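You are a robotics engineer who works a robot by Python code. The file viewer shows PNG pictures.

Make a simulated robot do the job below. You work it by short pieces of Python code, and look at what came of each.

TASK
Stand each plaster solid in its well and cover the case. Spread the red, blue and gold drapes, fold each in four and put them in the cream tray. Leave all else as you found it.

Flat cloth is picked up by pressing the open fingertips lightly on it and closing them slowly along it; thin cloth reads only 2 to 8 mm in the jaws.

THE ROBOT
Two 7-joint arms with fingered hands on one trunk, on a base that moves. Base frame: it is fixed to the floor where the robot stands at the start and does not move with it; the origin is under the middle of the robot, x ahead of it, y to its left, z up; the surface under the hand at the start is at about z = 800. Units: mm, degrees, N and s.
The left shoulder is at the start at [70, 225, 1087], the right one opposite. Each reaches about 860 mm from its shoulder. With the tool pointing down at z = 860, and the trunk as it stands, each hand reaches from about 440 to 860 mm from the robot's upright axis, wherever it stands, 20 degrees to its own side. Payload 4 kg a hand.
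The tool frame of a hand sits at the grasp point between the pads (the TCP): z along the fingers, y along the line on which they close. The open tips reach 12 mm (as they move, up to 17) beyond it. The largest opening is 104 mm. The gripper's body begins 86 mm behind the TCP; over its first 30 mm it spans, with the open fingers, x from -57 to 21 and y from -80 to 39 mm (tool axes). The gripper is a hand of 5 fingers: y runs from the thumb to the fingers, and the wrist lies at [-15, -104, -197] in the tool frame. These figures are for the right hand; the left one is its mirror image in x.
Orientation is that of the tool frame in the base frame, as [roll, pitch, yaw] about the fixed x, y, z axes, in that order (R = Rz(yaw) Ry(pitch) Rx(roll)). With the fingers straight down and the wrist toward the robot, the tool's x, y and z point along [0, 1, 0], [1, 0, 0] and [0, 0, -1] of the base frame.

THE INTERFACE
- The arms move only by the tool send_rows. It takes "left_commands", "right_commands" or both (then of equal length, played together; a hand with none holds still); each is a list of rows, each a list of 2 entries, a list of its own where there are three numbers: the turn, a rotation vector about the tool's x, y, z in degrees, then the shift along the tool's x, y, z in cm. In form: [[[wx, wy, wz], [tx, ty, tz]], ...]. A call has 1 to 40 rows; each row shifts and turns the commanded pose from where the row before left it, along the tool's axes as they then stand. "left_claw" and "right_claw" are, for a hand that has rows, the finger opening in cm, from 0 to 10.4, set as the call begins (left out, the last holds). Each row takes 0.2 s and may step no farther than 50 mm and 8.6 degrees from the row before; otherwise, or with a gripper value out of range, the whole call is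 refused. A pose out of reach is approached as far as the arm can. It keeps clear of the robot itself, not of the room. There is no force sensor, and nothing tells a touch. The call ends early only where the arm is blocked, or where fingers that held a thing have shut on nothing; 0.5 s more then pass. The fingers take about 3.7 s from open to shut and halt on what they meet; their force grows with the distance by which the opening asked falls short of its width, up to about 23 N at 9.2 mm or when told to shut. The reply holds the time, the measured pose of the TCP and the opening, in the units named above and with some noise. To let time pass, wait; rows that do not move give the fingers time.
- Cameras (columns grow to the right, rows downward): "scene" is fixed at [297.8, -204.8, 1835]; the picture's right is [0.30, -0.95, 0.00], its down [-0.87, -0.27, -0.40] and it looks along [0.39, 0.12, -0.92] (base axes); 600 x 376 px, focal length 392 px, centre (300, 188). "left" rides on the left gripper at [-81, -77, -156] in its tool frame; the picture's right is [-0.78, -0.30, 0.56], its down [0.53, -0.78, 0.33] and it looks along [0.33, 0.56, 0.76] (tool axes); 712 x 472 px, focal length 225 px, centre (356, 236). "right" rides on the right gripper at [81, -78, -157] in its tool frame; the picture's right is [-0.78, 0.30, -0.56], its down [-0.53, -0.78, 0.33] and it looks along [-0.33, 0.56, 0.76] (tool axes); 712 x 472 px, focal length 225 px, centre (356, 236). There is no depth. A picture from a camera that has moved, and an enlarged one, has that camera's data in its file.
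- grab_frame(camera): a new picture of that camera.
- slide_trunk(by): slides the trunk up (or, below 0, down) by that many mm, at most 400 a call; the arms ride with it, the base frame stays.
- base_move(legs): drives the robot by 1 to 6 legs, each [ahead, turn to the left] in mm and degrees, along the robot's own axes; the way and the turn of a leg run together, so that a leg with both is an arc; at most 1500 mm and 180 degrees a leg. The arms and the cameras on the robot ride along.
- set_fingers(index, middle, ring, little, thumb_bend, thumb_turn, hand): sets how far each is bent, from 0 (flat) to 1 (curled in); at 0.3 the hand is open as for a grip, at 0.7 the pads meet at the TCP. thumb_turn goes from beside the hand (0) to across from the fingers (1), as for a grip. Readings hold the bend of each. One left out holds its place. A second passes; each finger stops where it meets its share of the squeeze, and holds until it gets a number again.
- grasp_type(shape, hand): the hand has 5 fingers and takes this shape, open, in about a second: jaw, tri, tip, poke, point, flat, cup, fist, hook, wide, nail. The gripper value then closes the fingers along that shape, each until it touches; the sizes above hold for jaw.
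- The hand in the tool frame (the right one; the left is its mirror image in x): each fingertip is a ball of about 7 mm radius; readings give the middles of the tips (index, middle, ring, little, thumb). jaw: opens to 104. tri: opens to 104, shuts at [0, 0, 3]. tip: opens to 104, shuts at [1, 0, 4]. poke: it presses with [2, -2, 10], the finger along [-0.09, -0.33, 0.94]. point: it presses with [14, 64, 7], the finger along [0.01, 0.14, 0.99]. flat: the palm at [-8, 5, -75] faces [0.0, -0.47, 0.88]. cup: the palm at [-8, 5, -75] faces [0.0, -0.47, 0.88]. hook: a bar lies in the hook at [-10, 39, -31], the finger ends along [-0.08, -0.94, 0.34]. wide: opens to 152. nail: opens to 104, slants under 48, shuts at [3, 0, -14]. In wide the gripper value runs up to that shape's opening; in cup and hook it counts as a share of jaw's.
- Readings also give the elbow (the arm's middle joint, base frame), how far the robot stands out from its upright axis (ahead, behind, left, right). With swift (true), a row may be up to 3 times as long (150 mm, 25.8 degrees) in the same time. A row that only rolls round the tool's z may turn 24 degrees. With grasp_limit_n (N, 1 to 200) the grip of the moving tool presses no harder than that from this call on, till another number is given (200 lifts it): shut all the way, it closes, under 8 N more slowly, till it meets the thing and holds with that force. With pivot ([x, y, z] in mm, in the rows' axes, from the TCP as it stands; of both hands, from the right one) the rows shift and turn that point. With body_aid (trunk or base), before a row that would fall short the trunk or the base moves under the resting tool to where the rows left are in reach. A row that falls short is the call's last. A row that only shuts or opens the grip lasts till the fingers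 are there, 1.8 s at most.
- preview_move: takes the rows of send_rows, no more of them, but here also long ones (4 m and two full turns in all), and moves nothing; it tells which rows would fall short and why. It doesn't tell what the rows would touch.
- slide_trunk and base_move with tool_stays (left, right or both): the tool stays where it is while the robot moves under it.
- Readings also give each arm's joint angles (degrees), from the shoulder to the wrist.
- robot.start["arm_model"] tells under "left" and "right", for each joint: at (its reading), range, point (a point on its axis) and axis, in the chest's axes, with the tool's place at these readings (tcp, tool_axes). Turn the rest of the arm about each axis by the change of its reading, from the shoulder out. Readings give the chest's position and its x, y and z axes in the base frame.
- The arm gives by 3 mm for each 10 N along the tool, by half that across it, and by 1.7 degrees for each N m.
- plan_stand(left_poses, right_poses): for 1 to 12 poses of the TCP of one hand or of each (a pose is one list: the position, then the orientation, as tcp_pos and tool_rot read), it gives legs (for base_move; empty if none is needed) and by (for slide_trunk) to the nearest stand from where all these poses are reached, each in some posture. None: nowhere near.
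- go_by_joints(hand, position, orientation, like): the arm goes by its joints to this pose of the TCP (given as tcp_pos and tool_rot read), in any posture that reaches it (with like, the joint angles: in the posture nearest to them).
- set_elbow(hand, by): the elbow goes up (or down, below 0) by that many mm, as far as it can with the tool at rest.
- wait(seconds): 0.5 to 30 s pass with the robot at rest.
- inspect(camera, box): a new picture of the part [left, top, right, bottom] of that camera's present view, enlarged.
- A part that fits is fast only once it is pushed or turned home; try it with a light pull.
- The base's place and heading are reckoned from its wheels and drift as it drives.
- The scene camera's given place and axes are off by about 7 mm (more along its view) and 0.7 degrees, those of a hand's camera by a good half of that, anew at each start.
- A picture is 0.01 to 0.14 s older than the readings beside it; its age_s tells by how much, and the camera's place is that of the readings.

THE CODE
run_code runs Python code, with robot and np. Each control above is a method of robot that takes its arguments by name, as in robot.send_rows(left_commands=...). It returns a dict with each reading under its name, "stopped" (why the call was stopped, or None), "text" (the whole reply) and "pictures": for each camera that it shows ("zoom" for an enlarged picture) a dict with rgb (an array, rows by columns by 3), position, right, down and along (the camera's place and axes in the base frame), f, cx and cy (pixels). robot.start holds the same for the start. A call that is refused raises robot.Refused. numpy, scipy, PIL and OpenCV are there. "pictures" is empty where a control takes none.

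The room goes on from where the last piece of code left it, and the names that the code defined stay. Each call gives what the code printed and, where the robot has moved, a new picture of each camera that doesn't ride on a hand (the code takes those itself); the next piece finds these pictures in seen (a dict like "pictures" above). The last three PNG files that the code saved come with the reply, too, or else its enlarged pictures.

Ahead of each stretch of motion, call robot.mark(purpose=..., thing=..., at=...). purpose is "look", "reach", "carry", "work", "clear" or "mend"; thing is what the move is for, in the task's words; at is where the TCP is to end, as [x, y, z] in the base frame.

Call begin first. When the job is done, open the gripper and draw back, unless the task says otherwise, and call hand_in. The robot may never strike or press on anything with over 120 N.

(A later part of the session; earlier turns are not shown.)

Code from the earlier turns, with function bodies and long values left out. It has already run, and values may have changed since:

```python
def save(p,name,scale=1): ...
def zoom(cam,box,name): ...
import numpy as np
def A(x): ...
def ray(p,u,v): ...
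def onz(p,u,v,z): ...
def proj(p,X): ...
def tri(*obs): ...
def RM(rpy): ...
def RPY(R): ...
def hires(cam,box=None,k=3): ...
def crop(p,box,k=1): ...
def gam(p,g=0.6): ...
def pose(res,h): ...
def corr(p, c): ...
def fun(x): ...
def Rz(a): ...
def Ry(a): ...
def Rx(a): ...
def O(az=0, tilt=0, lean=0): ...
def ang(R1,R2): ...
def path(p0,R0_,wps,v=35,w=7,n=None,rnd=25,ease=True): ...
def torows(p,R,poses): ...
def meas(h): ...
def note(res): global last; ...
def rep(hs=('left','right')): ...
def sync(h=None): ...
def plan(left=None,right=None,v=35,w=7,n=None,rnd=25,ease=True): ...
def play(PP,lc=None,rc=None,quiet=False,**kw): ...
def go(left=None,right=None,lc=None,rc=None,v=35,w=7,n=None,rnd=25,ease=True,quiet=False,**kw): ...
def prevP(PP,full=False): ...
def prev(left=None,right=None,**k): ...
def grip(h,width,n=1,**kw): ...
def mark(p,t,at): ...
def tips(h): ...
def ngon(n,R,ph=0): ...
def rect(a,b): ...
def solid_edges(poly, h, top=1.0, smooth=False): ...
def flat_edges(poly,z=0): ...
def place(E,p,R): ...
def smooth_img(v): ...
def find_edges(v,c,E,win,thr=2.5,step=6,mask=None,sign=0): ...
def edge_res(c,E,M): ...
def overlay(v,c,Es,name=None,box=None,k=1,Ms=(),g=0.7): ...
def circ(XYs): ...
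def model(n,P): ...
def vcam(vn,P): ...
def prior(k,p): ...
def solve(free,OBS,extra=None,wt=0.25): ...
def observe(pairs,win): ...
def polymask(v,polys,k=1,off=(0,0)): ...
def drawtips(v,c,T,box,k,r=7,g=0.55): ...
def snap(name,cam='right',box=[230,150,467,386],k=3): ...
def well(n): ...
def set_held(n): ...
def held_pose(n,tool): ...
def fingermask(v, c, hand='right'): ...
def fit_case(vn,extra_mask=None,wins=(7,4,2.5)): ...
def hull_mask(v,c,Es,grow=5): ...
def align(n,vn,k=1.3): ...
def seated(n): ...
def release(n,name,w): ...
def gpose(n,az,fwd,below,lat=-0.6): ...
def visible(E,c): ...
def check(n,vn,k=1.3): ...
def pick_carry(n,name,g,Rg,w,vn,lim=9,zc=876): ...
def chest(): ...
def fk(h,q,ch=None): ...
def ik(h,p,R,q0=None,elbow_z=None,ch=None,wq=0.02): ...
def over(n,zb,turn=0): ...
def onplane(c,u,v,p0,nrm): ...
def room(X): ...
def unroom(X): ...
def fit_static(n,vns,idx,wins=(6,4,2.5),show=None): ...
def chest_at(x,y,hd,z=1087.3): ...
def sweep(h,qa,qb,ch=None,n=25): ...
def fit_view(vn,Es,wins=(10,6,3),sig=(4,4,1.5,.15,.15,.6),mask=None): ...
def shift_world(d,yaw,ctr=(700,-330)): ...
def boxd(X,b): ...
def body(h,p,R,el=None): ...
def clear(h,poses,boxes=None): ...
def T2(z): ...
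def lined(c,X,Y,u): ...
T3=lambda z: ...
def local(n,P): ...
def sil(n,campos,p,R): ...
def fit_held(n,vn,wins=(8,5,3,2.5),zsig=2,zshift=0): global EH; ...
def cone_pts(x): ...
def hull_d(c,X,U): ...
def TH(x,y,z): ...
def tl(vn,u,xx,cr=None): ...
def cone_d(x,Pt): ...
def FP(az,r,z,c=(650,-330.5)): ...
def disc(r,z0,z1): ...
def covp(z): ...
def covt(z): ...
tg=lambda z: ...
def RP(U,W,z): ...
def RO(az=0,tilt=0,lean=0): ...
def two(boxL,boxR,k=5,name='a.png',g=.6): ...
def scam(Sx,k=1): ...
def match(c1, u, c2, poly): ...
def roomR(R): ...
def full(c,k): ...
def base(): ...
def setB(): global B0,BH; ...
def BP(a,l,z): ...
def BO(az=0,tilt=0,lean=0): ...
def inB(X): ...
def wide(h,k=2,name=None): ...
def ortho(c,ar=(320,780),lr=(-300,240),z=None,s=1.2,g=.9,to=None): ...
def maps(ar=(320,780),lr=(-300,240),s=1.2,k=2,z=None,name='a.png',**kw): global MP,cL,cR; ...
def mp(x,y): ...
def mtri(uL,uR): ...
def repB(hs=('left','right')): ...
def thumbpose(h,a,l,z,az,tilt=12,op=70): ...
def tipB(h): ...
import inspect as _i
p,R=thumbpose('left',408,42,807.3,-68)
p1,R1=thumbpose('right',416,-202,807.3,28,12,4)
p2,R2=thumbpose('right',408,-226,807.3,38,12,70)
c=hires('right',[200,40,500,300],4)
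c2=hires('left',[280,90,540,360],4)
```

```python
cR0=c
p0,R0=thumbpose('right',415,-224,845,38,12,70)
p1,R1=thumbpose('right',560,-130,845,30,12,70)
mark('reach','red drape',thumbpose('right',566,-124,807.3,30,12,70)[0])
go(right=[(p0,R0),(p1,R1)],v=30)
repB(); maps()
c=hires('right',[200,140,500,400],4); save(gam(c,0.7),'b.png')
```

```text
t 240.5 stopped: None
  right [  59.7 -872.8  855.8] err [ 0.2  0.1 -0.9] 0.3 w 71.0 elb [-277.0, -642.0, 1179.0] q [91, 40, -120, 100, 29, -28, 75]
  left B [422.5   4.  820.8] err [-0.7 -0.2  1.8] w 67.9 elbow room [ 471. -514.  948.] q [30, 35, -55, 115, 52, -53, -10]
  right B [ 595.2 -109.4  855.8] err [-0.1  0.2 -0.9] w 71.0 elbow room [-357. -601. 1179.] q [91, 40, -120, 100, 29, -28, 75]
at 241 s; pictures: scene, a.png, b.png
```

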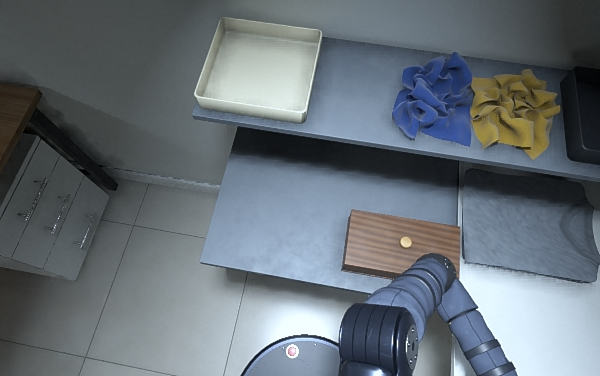

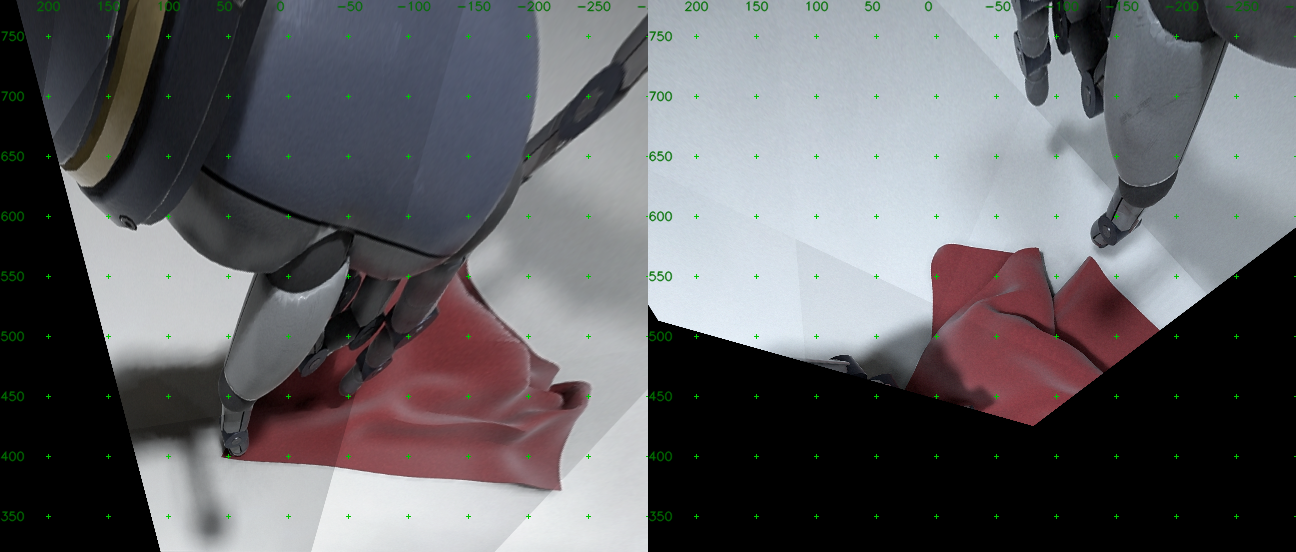

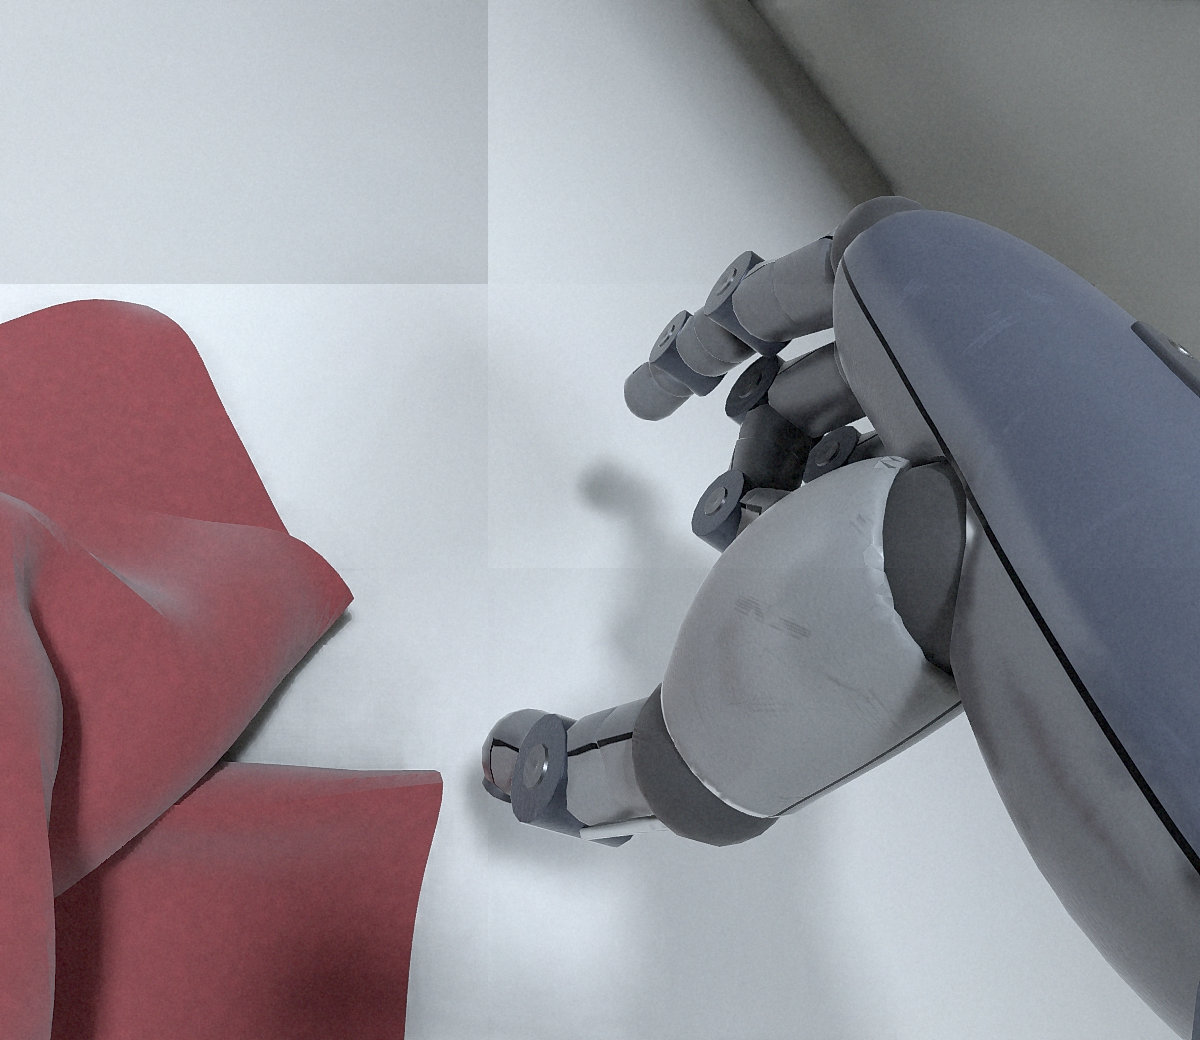

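```python
p1,R1=thumbpose('right',541,-130,807.8,30,12,70)
p2,R2=thumbpose('right',575,-205,807.5,22,12,70)
p3,R3=thumbpose('right',640,-232,807.5,15,12,70)
mark('reach','red drape',p1)
go(right=[(p1,R1)],v=14)
mark('work','red drape',p3)
go(right=[(p2,R2),(p3,R3)],v=16,rnd=35)
repB(); maps()
c=hires('right',[100,140,500,440],3); save(gam(c,0.7),'b.png')
```

```text
t 242.0 stopped: None
  right [  57.4 -853.7  821.3] err [-0.4  0.3  1.8] 0.3 w 70.3 elb [-283.0, -636.0, 1146.0] q [84, 41, -116, 101, 21, -30, 77]
t 244.9 stopped: None
  right [ -43.8 -965.6  821.2] err [0.1 1.5 2. ] 0.5 w 71.0 elb [-276.0, -642.0, 1164.0] q [87, 40, -122, 80, 34, -21, 76]
  left B [422.1   4.  821.5] err [-1.1 -0.3  2.5] w 71.5 elbow room [ 470. -513.  949.] q [30, 35, -55, 115, 52, -52, -10]
  right B [ 677.9 -221.2  821.2] err [-1.5  0.3  2. ] w 71.0 elbow room [-356. -601. 1164.] q [87, 40, -122, 80, 34, -21, 76]
at 245 s; pictures: scene, a.png, b.png
```

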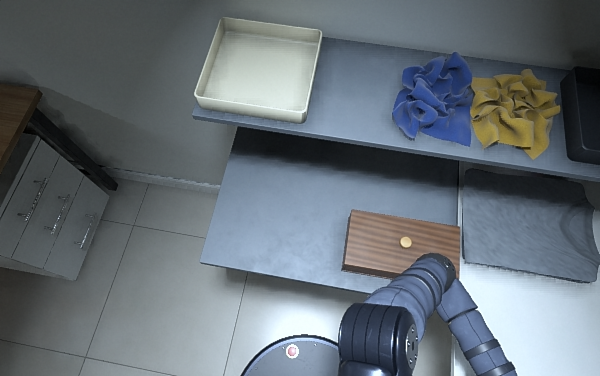

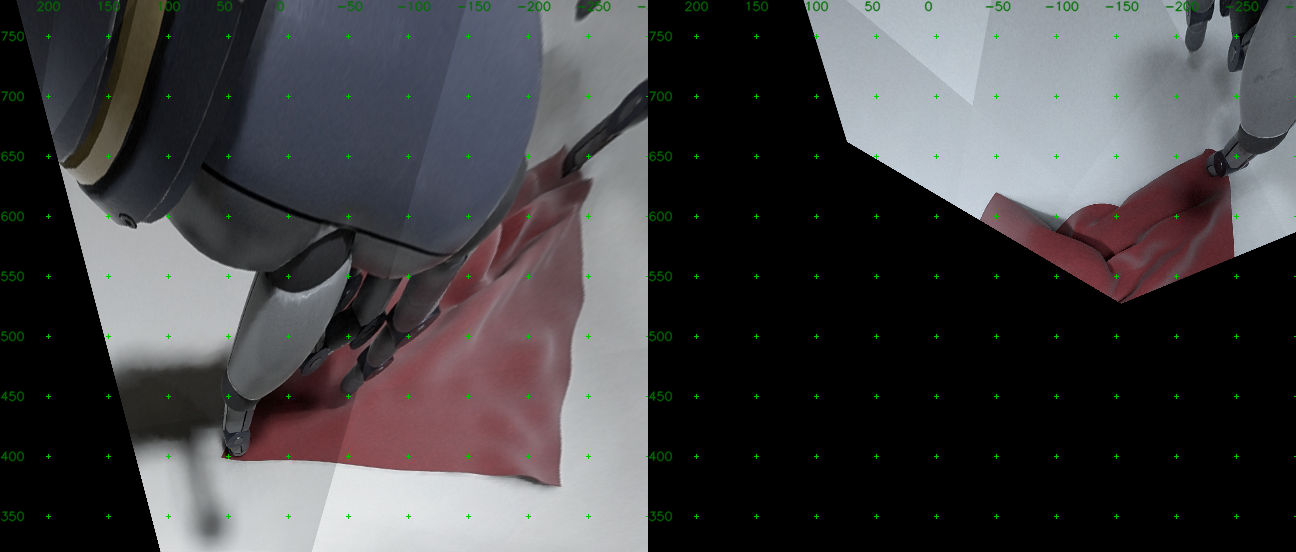

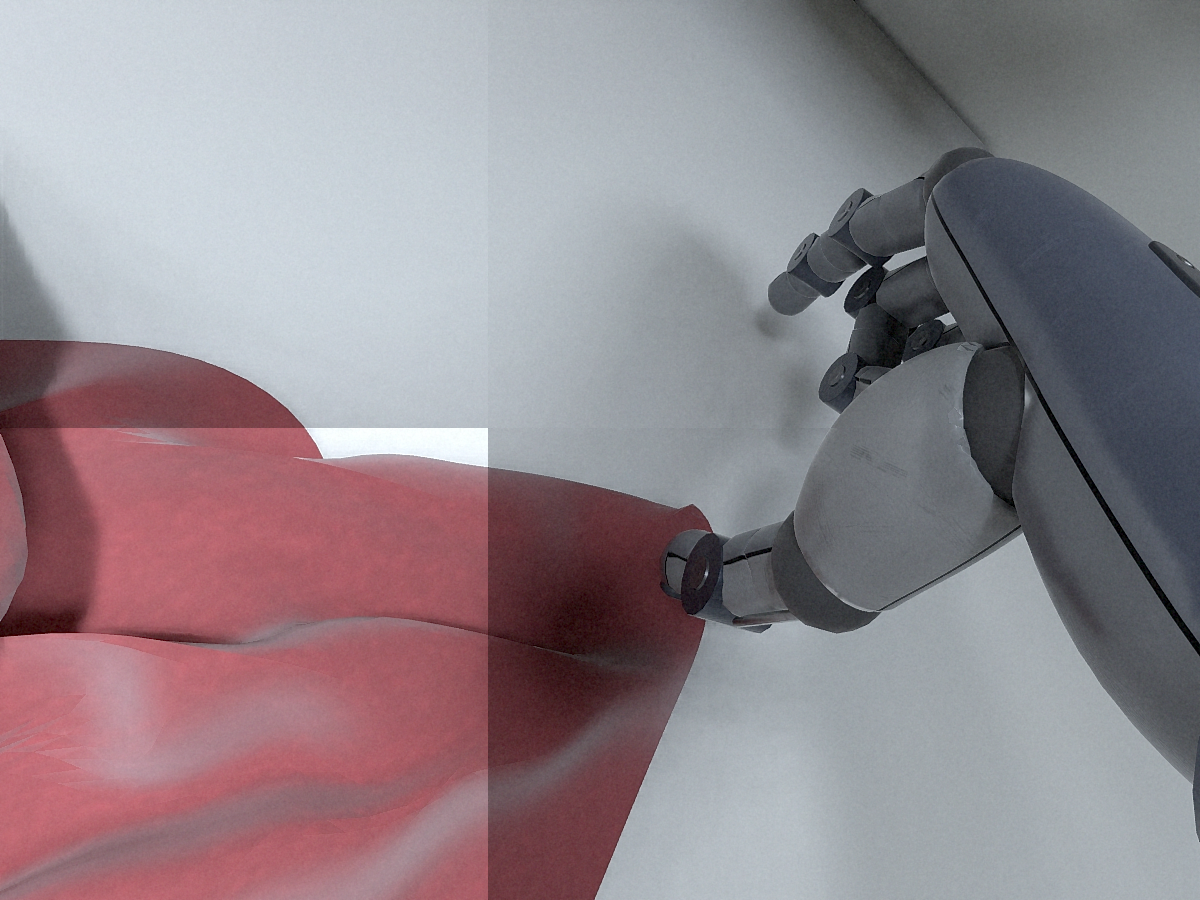

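```python
p0,R0=thumbpose('left',415,40,850,-62,12,70)
p1,R1=thumbpose('left',585,-30,858,-35,12,70)
print(clear('left',[(p0,R0),((p0+p1)/2,BO(-48,12)),(p1,R1)]))
mark('reach','red drape',thumbpose('left',600,-45,807.5,-35,12,70)[0])
go(left=[(p0,R0),(p1,R1)],v=30)
repB(); maps()
c=hires('left',[250,140,650,440],3); save(gam(c,0.7),'b.png')
```

```text
clearance left {'shelf': (238, 0), 'tray': (422, 0), 'shelf2': (164, 2), 'cover': (12, 0)}
12
t 248.1 stopped: None
  left [ 117.7 -889.7  869.5] err [-0.   1.  -0.2] 0.2 w 68.4 elb [403.0, -551.0, 960.0] q [44, 9, -49, 85, 26, -60, 16]
  left B [617.4 -53.3 869.5] err [-1.   0.1 -0.2] w 68.4 elbow room [ 329. -598.  960.] q [44, 9, -49, 85, 26, -60, 16]
  right B [ 678.6 -221.6  821.2] err [-0.7 -0.1  2. ] w 70.3 elbow room [-357. -601. 1163.] q [87, 40, -122, 80, 34, -21, 76]
at 248 s; pictures: scene, a.png, b.png
```

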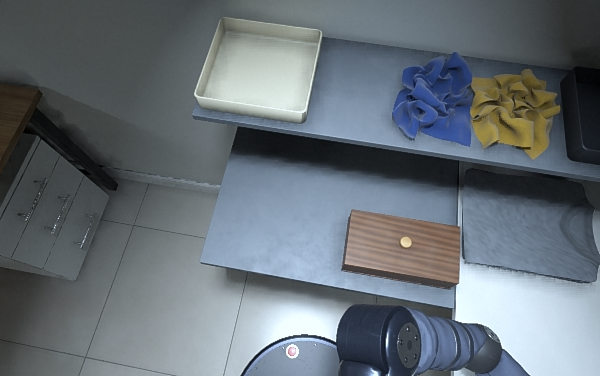

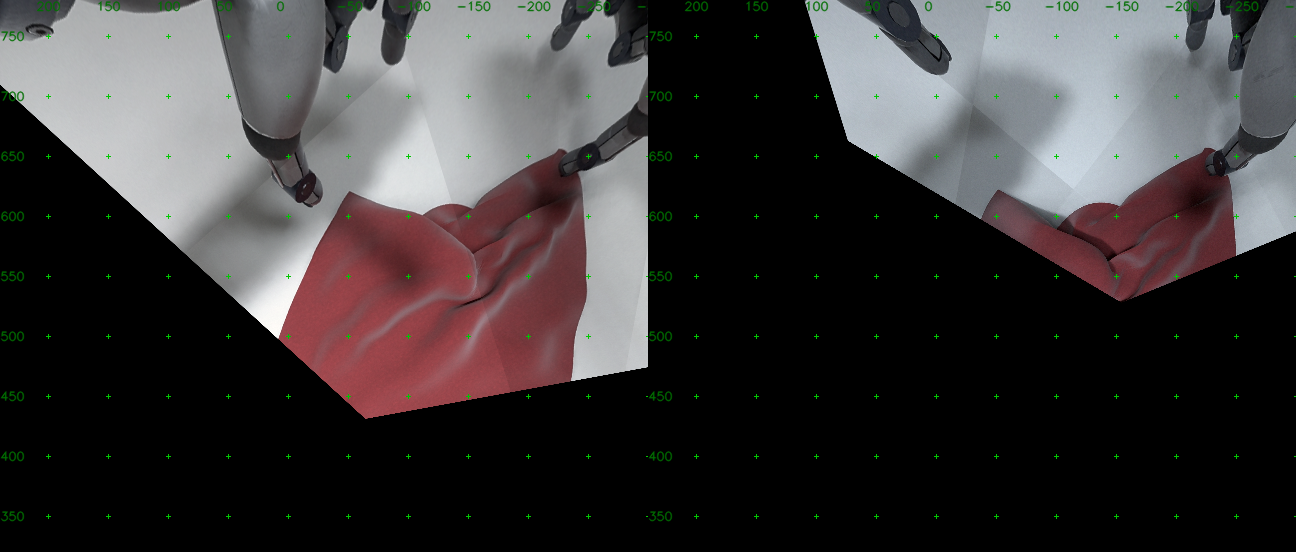

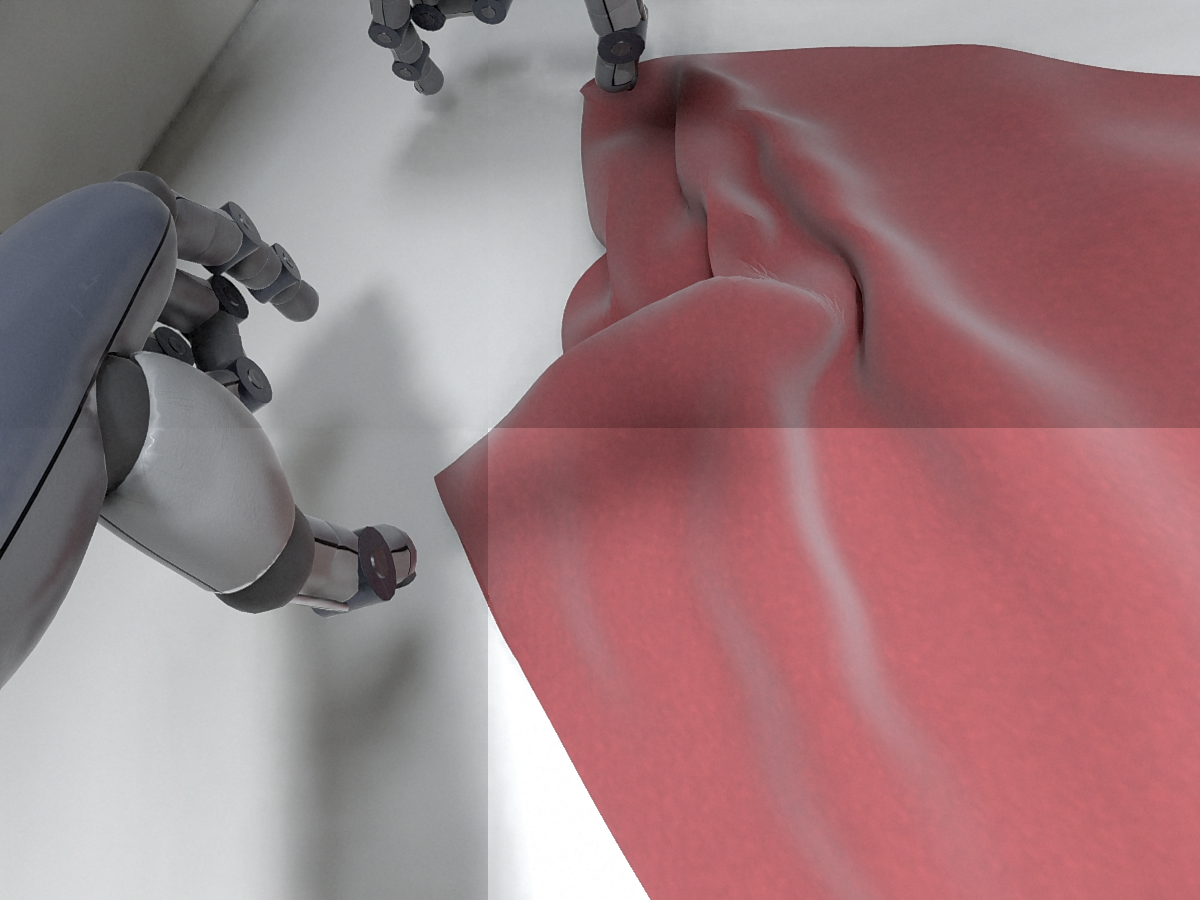

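```python
p1,R1=thumbpose('left',604,-59,807.5,-35,12,70)
p2,R2=thumbpose('left',664,32,807.5,-25,12,70)
mark('reach','red drape',p1)
go(left=[(p1,R1)],v=16)
mark('work','red drape',p2)
go(left=[(p2,R2)],v=14)
repB(); maps()
c=hires('left',[250,0,712,440],2); save(gam(c,0.7),'b.png')
```

```text
t 249.8 stopped: None
  left [  89.5 -911.7  821.3] err [-1.1  0.6  2.1] 0.3 w 68.5 elb [368.0, -557.0, 959.0] q [44, 3, -51, 71, 24, -52, 14]
t 252.4 stopped: None
  left [ 190.6 -966.3  821. ] err [-2.7  0.2  1.8] 0.3 w 67.4 elb [400.0, -565.0, 976.0] q [47, 8, -46, 64, 26, -48, 14]
  left B [700.5  12.1 821. ] err [-0.4 -2.7  1.8] w 67.4 elbow room [ 324. -612.  976.] q [47, 8, -46, 64, 26, -48, 14]
  right B [ 679.1 -220.6  821.3] err [-0.2  0.8  2.1] w 69.4 elbow room [-357. -600. 1162.] q [86, 40, -121, 80, 33, -21, 76]
at 252 s; pictures: scene, a.png, b.png
```

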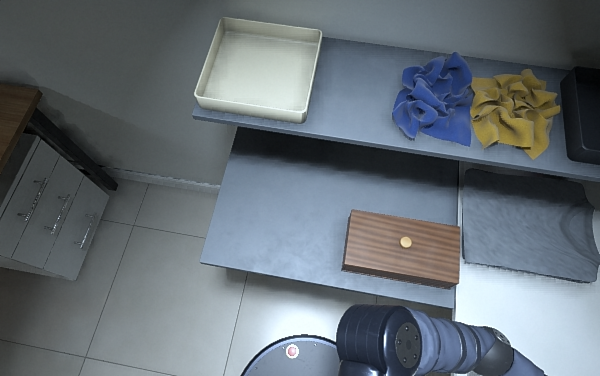

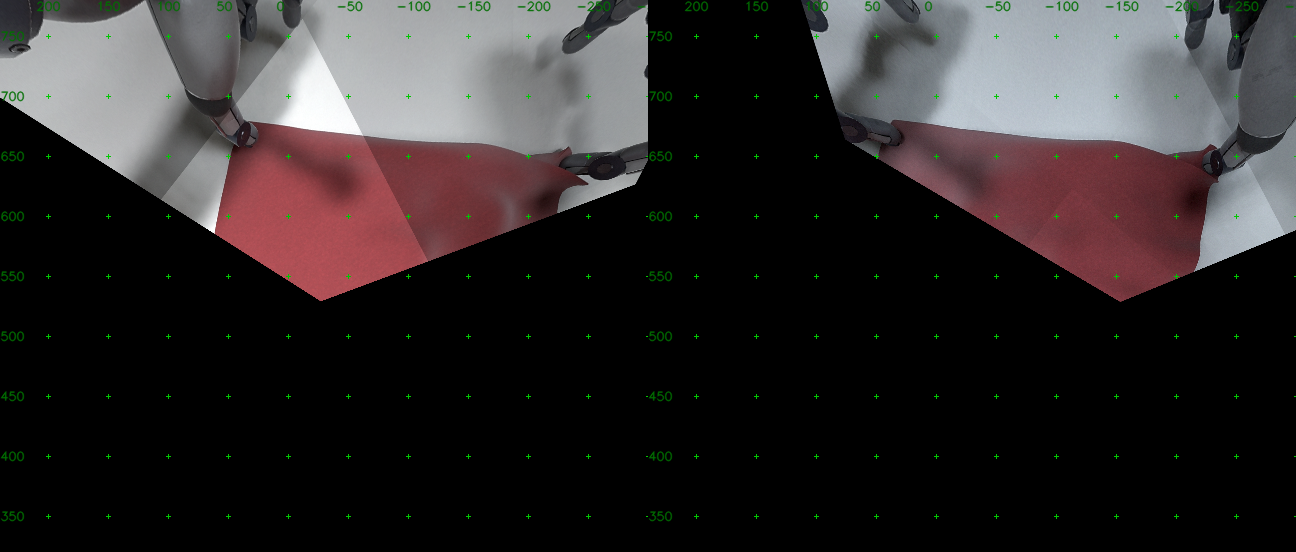

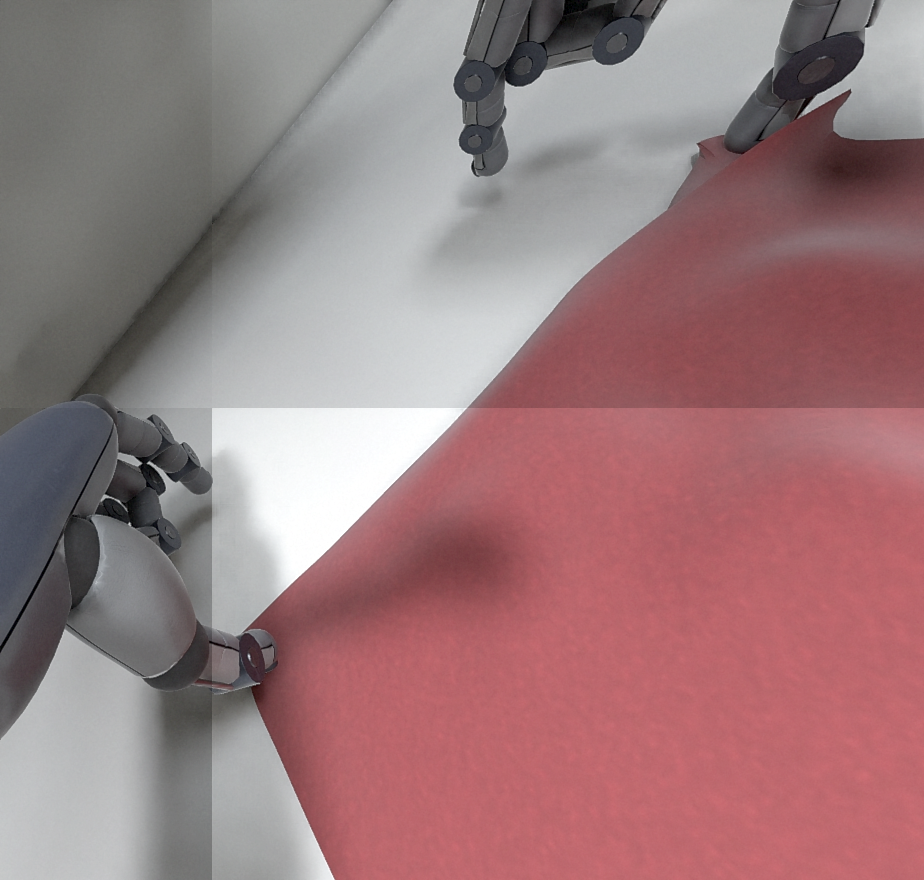

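```python
l0=thumbpose('left',658,27,835,-25,12,70); r0=thumbpose('right',638,-230,835,15,12,70)
l1=(BP(490,55,905),BO(-6,0)); r1=(BP(480,-225,905),BO(0,0))
print(clear('left',[l0,((l0[0]+l1[0])/2,BO(-15,6)),l1]))
PP=plan(left=[l0,l1],right=[r0,r1],v=28)
prevP(PP)
```

```text
clearance left {'shelf': (264, 2), 'tray': (487, 2), 'shelf2': (136, 0), 'cover': (65, 2)}
65
preview 11 rows: every row is in reach
at 252 s; pictures: scene
```

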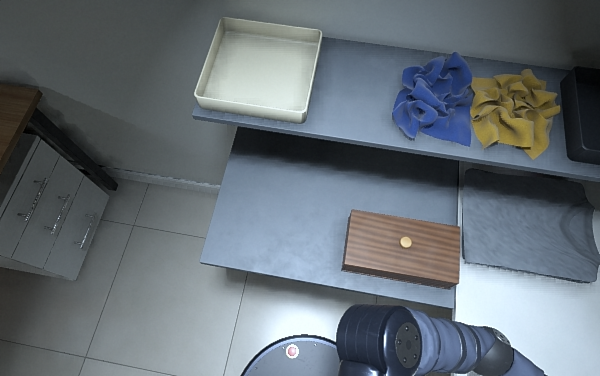

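```python
mark('reach','red drape',BP(520,-210,812))
play(PP,lc=62,rc=62)
repB(); maps()
print(np.round((tips('right')-meas('right')[0])@meas('right')[1],1))
```

```text
t 255.6 stopped: None
  left [ 212.9 -752.9  904.4] err [-0.7 -0.2 -0.6] 0.1 w 65.2 elb [443.0, -499.0, 933.0] q [34, 17, -44, 119, 12, -102, 44]
  right [ -66.4 -769.2  903.7] err [-0.3 -0.2 -1.3] 0.1 w 63.8 elb [-362.0, -565.9, 1217.0] q [102, 59, -123, 128, 40, -60, 86]
  left B [490.1  54.3 904.4] err [ 0.1 -0.7 -0.6] w 65.2 elbow room [ 376. -552.  933.] q [34, 17, -44, 119, 12, -102, 44]
  right B [ 480.2 -225.3  903.7] err [ 0.2 -0.3 -1.3] w 63.8 elbow room [-431. -515. 1217.] q [102, 59, -123, 128, 40, -60, 86]
[[ -0.3  37.8   3.8]
 [ -9.1  -4.5 -46.7]
 [-24.5  -7.2 -55.5]
 [-37.2  -8.3 -62.2]
 [ -0.6 -39.    3.5]]
at 256 s; pictures: scene, a.png
```

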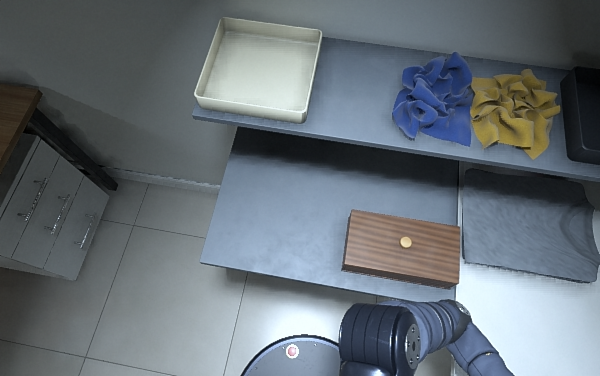

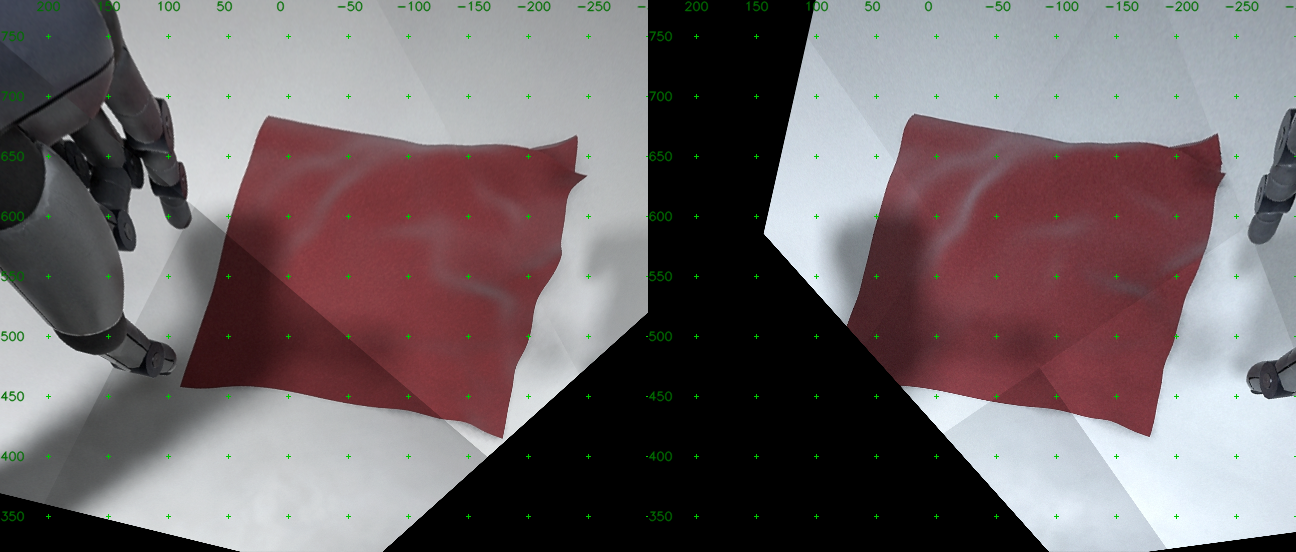

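```python
def mapc(h,ar,lr,s,k=4,z=800):
    pass
c=hires('right',[60,130,400,472],3); save(gam(c,0.7),'b.png')
c2=hires('left',[330,130,680,472],3); save(gam(c2,0.7),'c.png')
maps(ar=(560,720),lr=(-270,60),s=2.2,k=4,name='a.png')
```

```text
at 256 s; pictures: b.png, c.png, a.png
```

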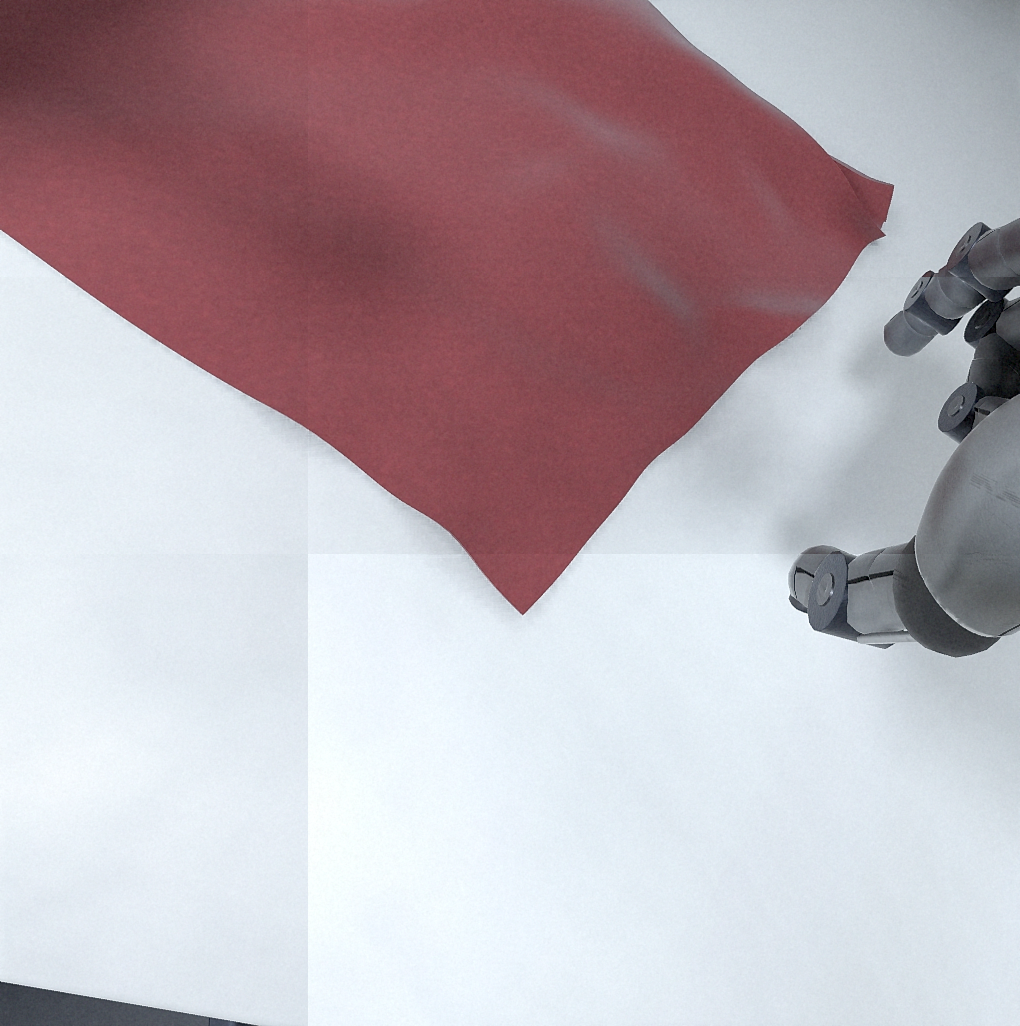

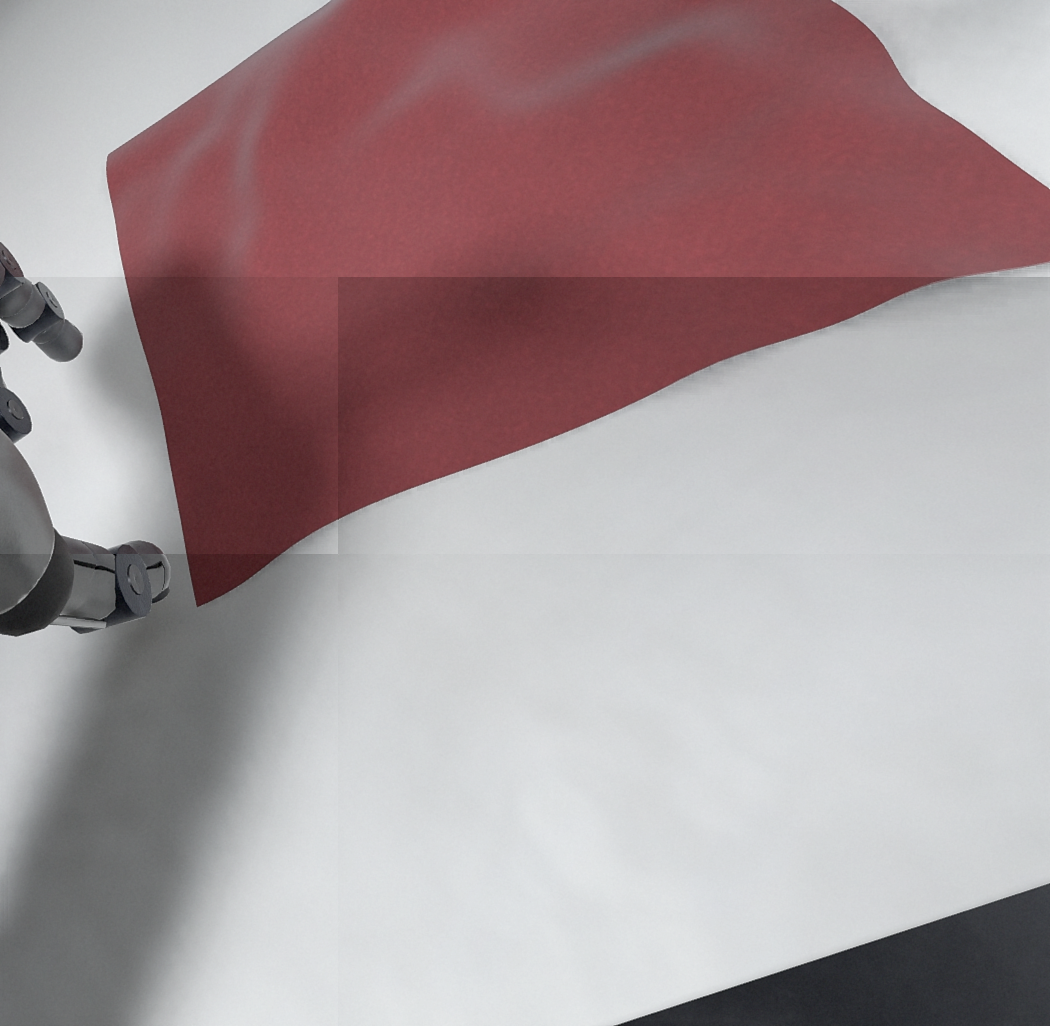

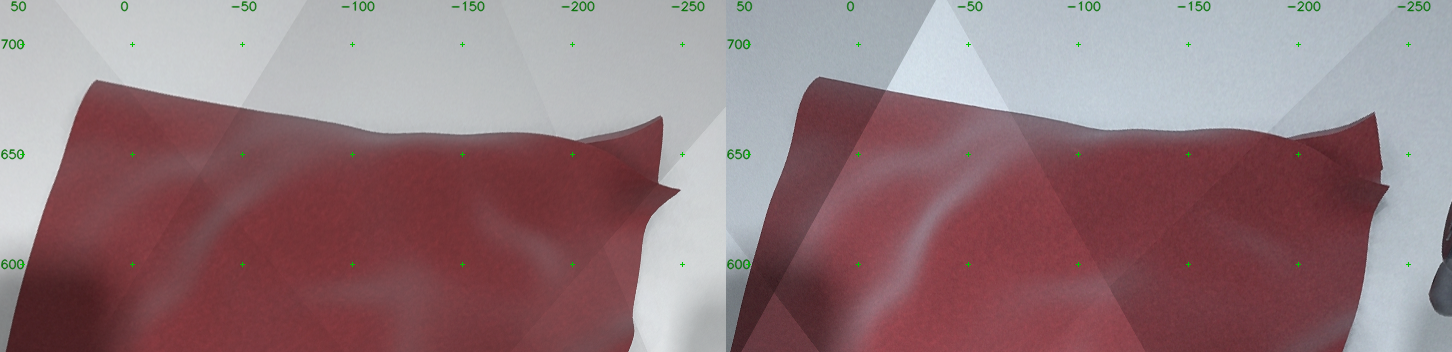

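```python
for h in ('left','right'):
    am=robot.start['arm_model'][h]
    try: print(h,[ (j['range']) for j in am['joints']])
    except Exception as e: print(h,str(am)[:900])
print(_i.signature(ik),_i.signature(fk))
def e_(az): return np.array([np.cos(np.radians(az)),np.sin(np.radians(az))])
Lp=np.array([464,69.5])+39*e_(-12); Rp=np.array([429.8,-168.1])+39*e_(-12)
print(Lp,Rp,np.linalg.norm(Lp-Rp))
LL=[(BP(*Lp,830),BO(-12)),(BP(*Lp,810),BO(-12)),(BP(640,42,1035),BO(-3,15)),(BP(470,42,814),BO(0,10))]
RR=[(BP(*Rp,830),BO(-12)),(BP(*Rp,810),BO(-12)),(BP(640,-196,1035),BO(0,15)),(BP(470,-196,814),BO(0,10))]
clear('left',LL);clear('right',RR)
prevP(plan(left=LL,right=RR,v=35,rnd=1))
```

```text
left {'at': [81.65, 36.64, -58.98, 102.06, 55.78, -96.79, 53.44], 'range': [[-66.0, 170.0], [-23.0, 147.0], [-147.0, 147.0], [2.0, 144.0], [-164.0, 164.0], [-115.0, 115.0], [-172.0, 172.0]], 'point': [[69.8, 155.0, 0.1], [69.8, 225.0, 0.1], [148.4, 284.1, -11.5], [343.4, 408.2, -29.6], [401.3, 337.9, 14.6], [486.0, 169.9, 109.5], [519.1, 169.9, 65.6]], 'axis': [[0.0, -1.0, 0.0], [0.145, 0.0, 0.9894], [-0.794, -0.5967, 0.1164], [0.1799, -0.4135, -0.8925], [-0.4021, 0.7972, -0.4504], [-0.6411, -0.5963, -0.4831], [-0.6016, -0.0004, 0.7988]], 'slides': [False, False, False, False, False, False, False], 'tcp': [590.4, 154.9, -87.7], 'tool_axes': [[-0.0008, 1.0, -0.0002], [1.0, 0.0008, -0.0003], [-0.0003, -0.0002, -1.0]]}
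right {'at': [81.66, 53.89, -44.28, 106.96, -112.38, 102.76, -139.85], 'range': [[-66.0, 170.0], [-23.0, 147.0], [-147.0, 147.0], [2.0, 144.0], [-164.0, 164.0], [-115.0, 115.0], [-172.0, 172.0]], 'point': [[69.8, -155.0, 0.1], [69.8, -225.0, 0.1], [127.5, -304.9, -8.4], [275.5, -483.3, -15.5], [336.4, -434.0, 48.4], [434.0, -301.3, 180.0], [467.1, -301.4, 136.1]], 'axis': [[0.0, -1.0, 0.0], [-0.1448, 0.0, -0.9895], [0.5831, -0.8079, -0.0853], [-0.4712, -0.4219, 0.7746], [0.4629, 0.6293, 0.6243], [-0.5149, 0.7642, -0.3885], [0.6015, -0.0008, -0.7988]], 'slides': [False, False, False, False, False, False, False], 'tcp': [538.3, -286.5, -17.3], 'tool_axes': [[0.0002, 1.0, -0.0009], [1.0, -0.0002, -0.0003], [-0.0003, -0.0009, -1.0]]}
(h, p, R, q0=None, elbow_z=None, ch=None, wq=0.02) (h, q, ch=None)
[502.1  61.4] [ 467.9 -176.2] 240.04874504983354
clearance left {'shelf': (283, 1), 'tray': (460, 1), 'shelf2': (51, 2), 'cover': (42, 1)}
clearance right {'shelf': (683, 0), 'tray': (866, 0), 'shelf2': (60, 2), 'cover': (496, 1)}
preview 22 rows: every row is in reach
at 256 s; pictures: scene
```

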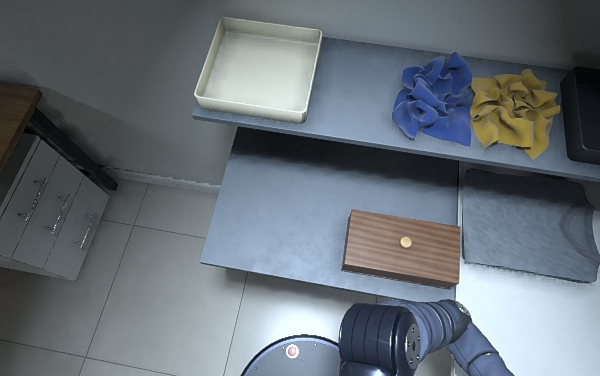

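```python
mark('reach','red drape',BP(*Rp,810))
go(left=LL[:2],right=RR[:2],v=22,rnd=12)
repB(); print(tipB('left'),tipB('right')); maps(ar=(380,720),lr=(-280,140),s=1.5)
```

```text
t 257.7 stopped: None
  left [ 220.  -763.4  812.2] err [-1.1  0.8  2.2] 0.4 w 64.0 elb [466.0, -461.0, 917.0] q [27, 22, -47, 110, 12, -82, 41]
  right [ -18.3 -752.6  812.1] err [ 0.4 -0.2  2.1] 0.3 w 63.5 elb [-294.0, -630.0, 1158.0] q [86, 43, -122, 121, 28, -72, 112]
  left B [501.3  60.4 812.2] err [-0.9 -1.   2.2] w 64.0 elbow room [ 403. -517.  917.] q [27, 22, -47, 110, 12, -82, 41]
  right B [ 468.2 -175.8  812.1] err [0.2 0.4 2.1] w 63.5 elbow room [-372. -587. 1158.] q [86, 43, -122, 121, 28, -72, 112]
[[538.5  52.4 808.6]
 [462.3  69.2 808.7]] [[ 505.1 -183.9  808.4]
 [ 429.9 -168.4  808.5]]
at 258 s; pictures: scene, a.png
```

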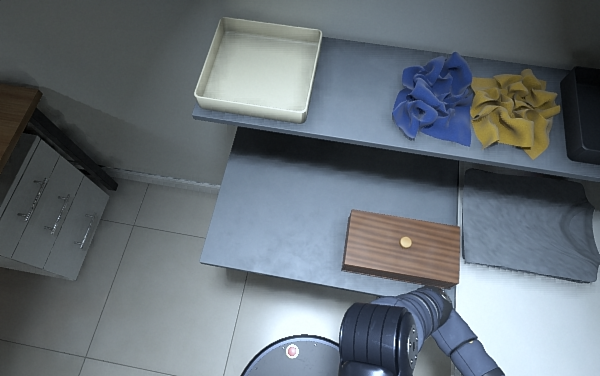

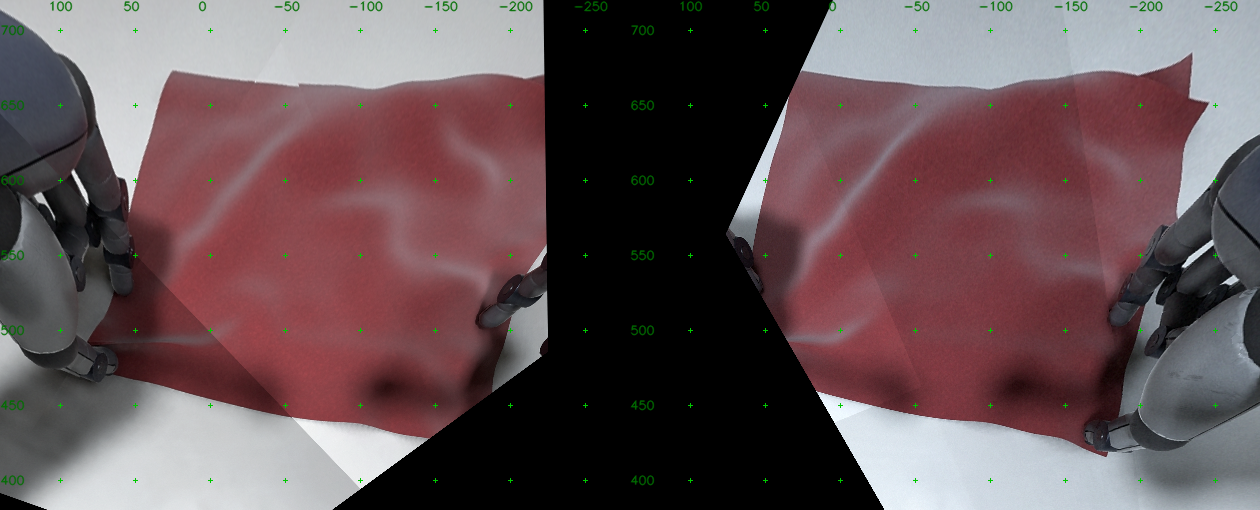

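```python
c2=hires('left',[300,220,480,400],6); save(gam(c2,0.6),'b.png')
c=hires('right',[0,0,300,300],3); save(gam(c,0.6),'c.png')
```

```text
at 258 s; pictures: b.png, c.png
```

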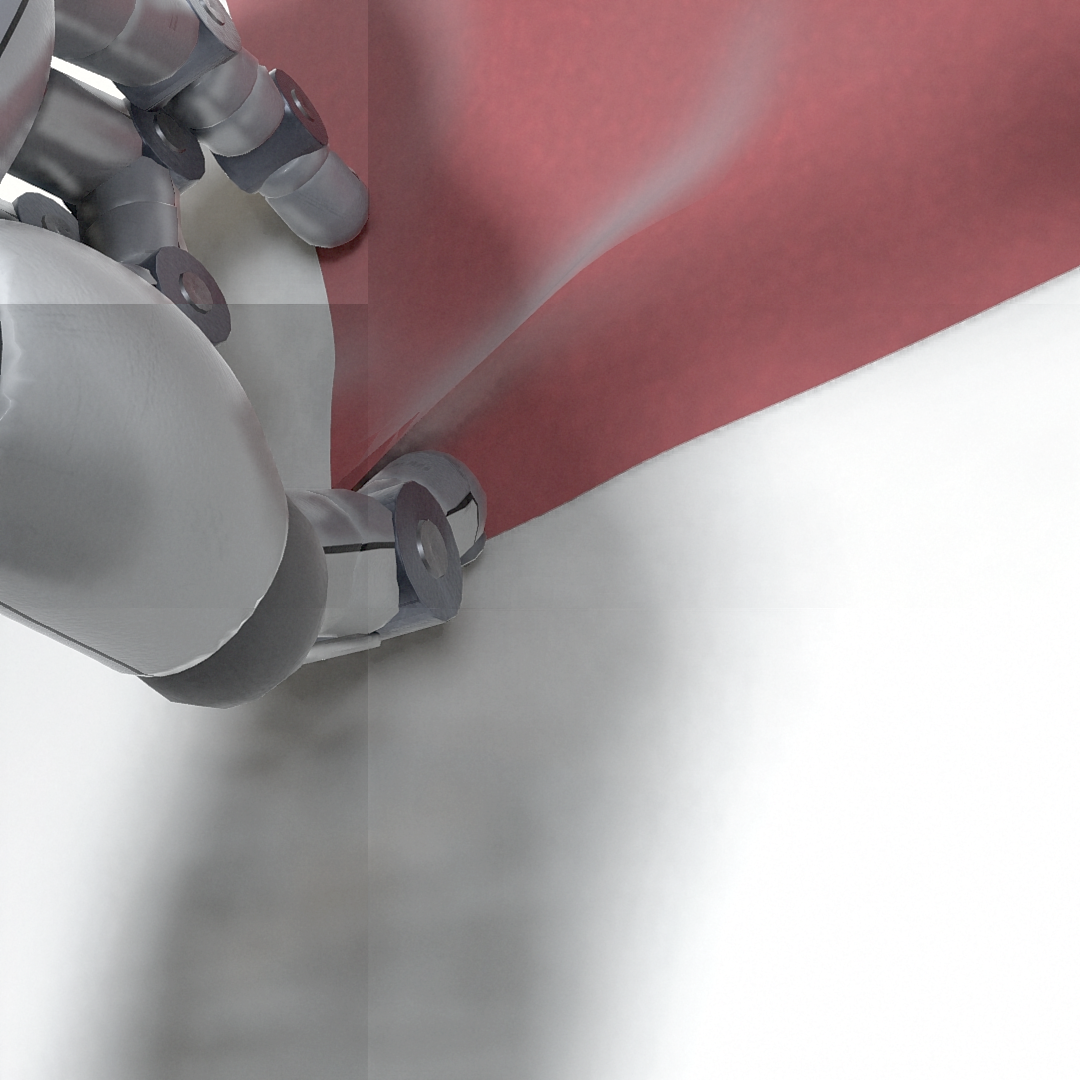

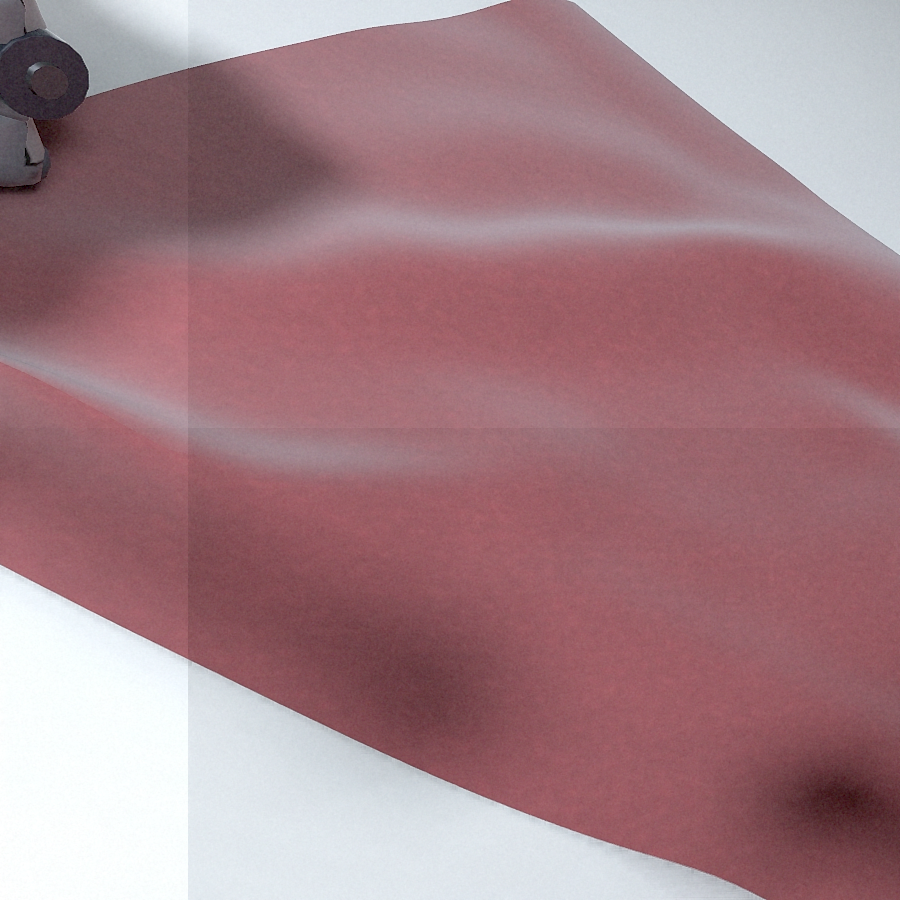

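```python
Z=[[0,0,0],[0,0,0]]
def grip2(lw,rw,n=4,**kw):
    r=robot.send_rows(left_commands=[Z]*n,right_commands=[Z]*n,left_claw=lw/10,right_claw=rw/10,**kw); note(r); print('stopped',r['stopped']); return r
mark('work','red drape',BP(*Rp,810))
grip2(0,0,4)
repB(); print(tipB('left'),tipB('right'))
two([290,220,470,400],[242,220,422,400],k=4,name='b.png')
```

```text
stopped None
  left B [501.5  60.7 809.6] err [-0.7 -0.7 -0.4] w 3.7 elbow room [ 403. -517.  916.] q [27, 22, -48, 110, 12, -82, 41]
  right B [ 467.6 -175.1  812.5] err [-0.4  1.1  2.5] w 0.0 elbow room [-372. -586. 1158.] q [86, 43, -122, 122, 28, -72, 112]
[[501.5  59.  808.9]
 [500.8  68.4 809.2]] [[ 469.9 -174.2  809.2]
 [ 456.9 -172.9  809.4]]
at 263 s; pictures: scene, b.png
```

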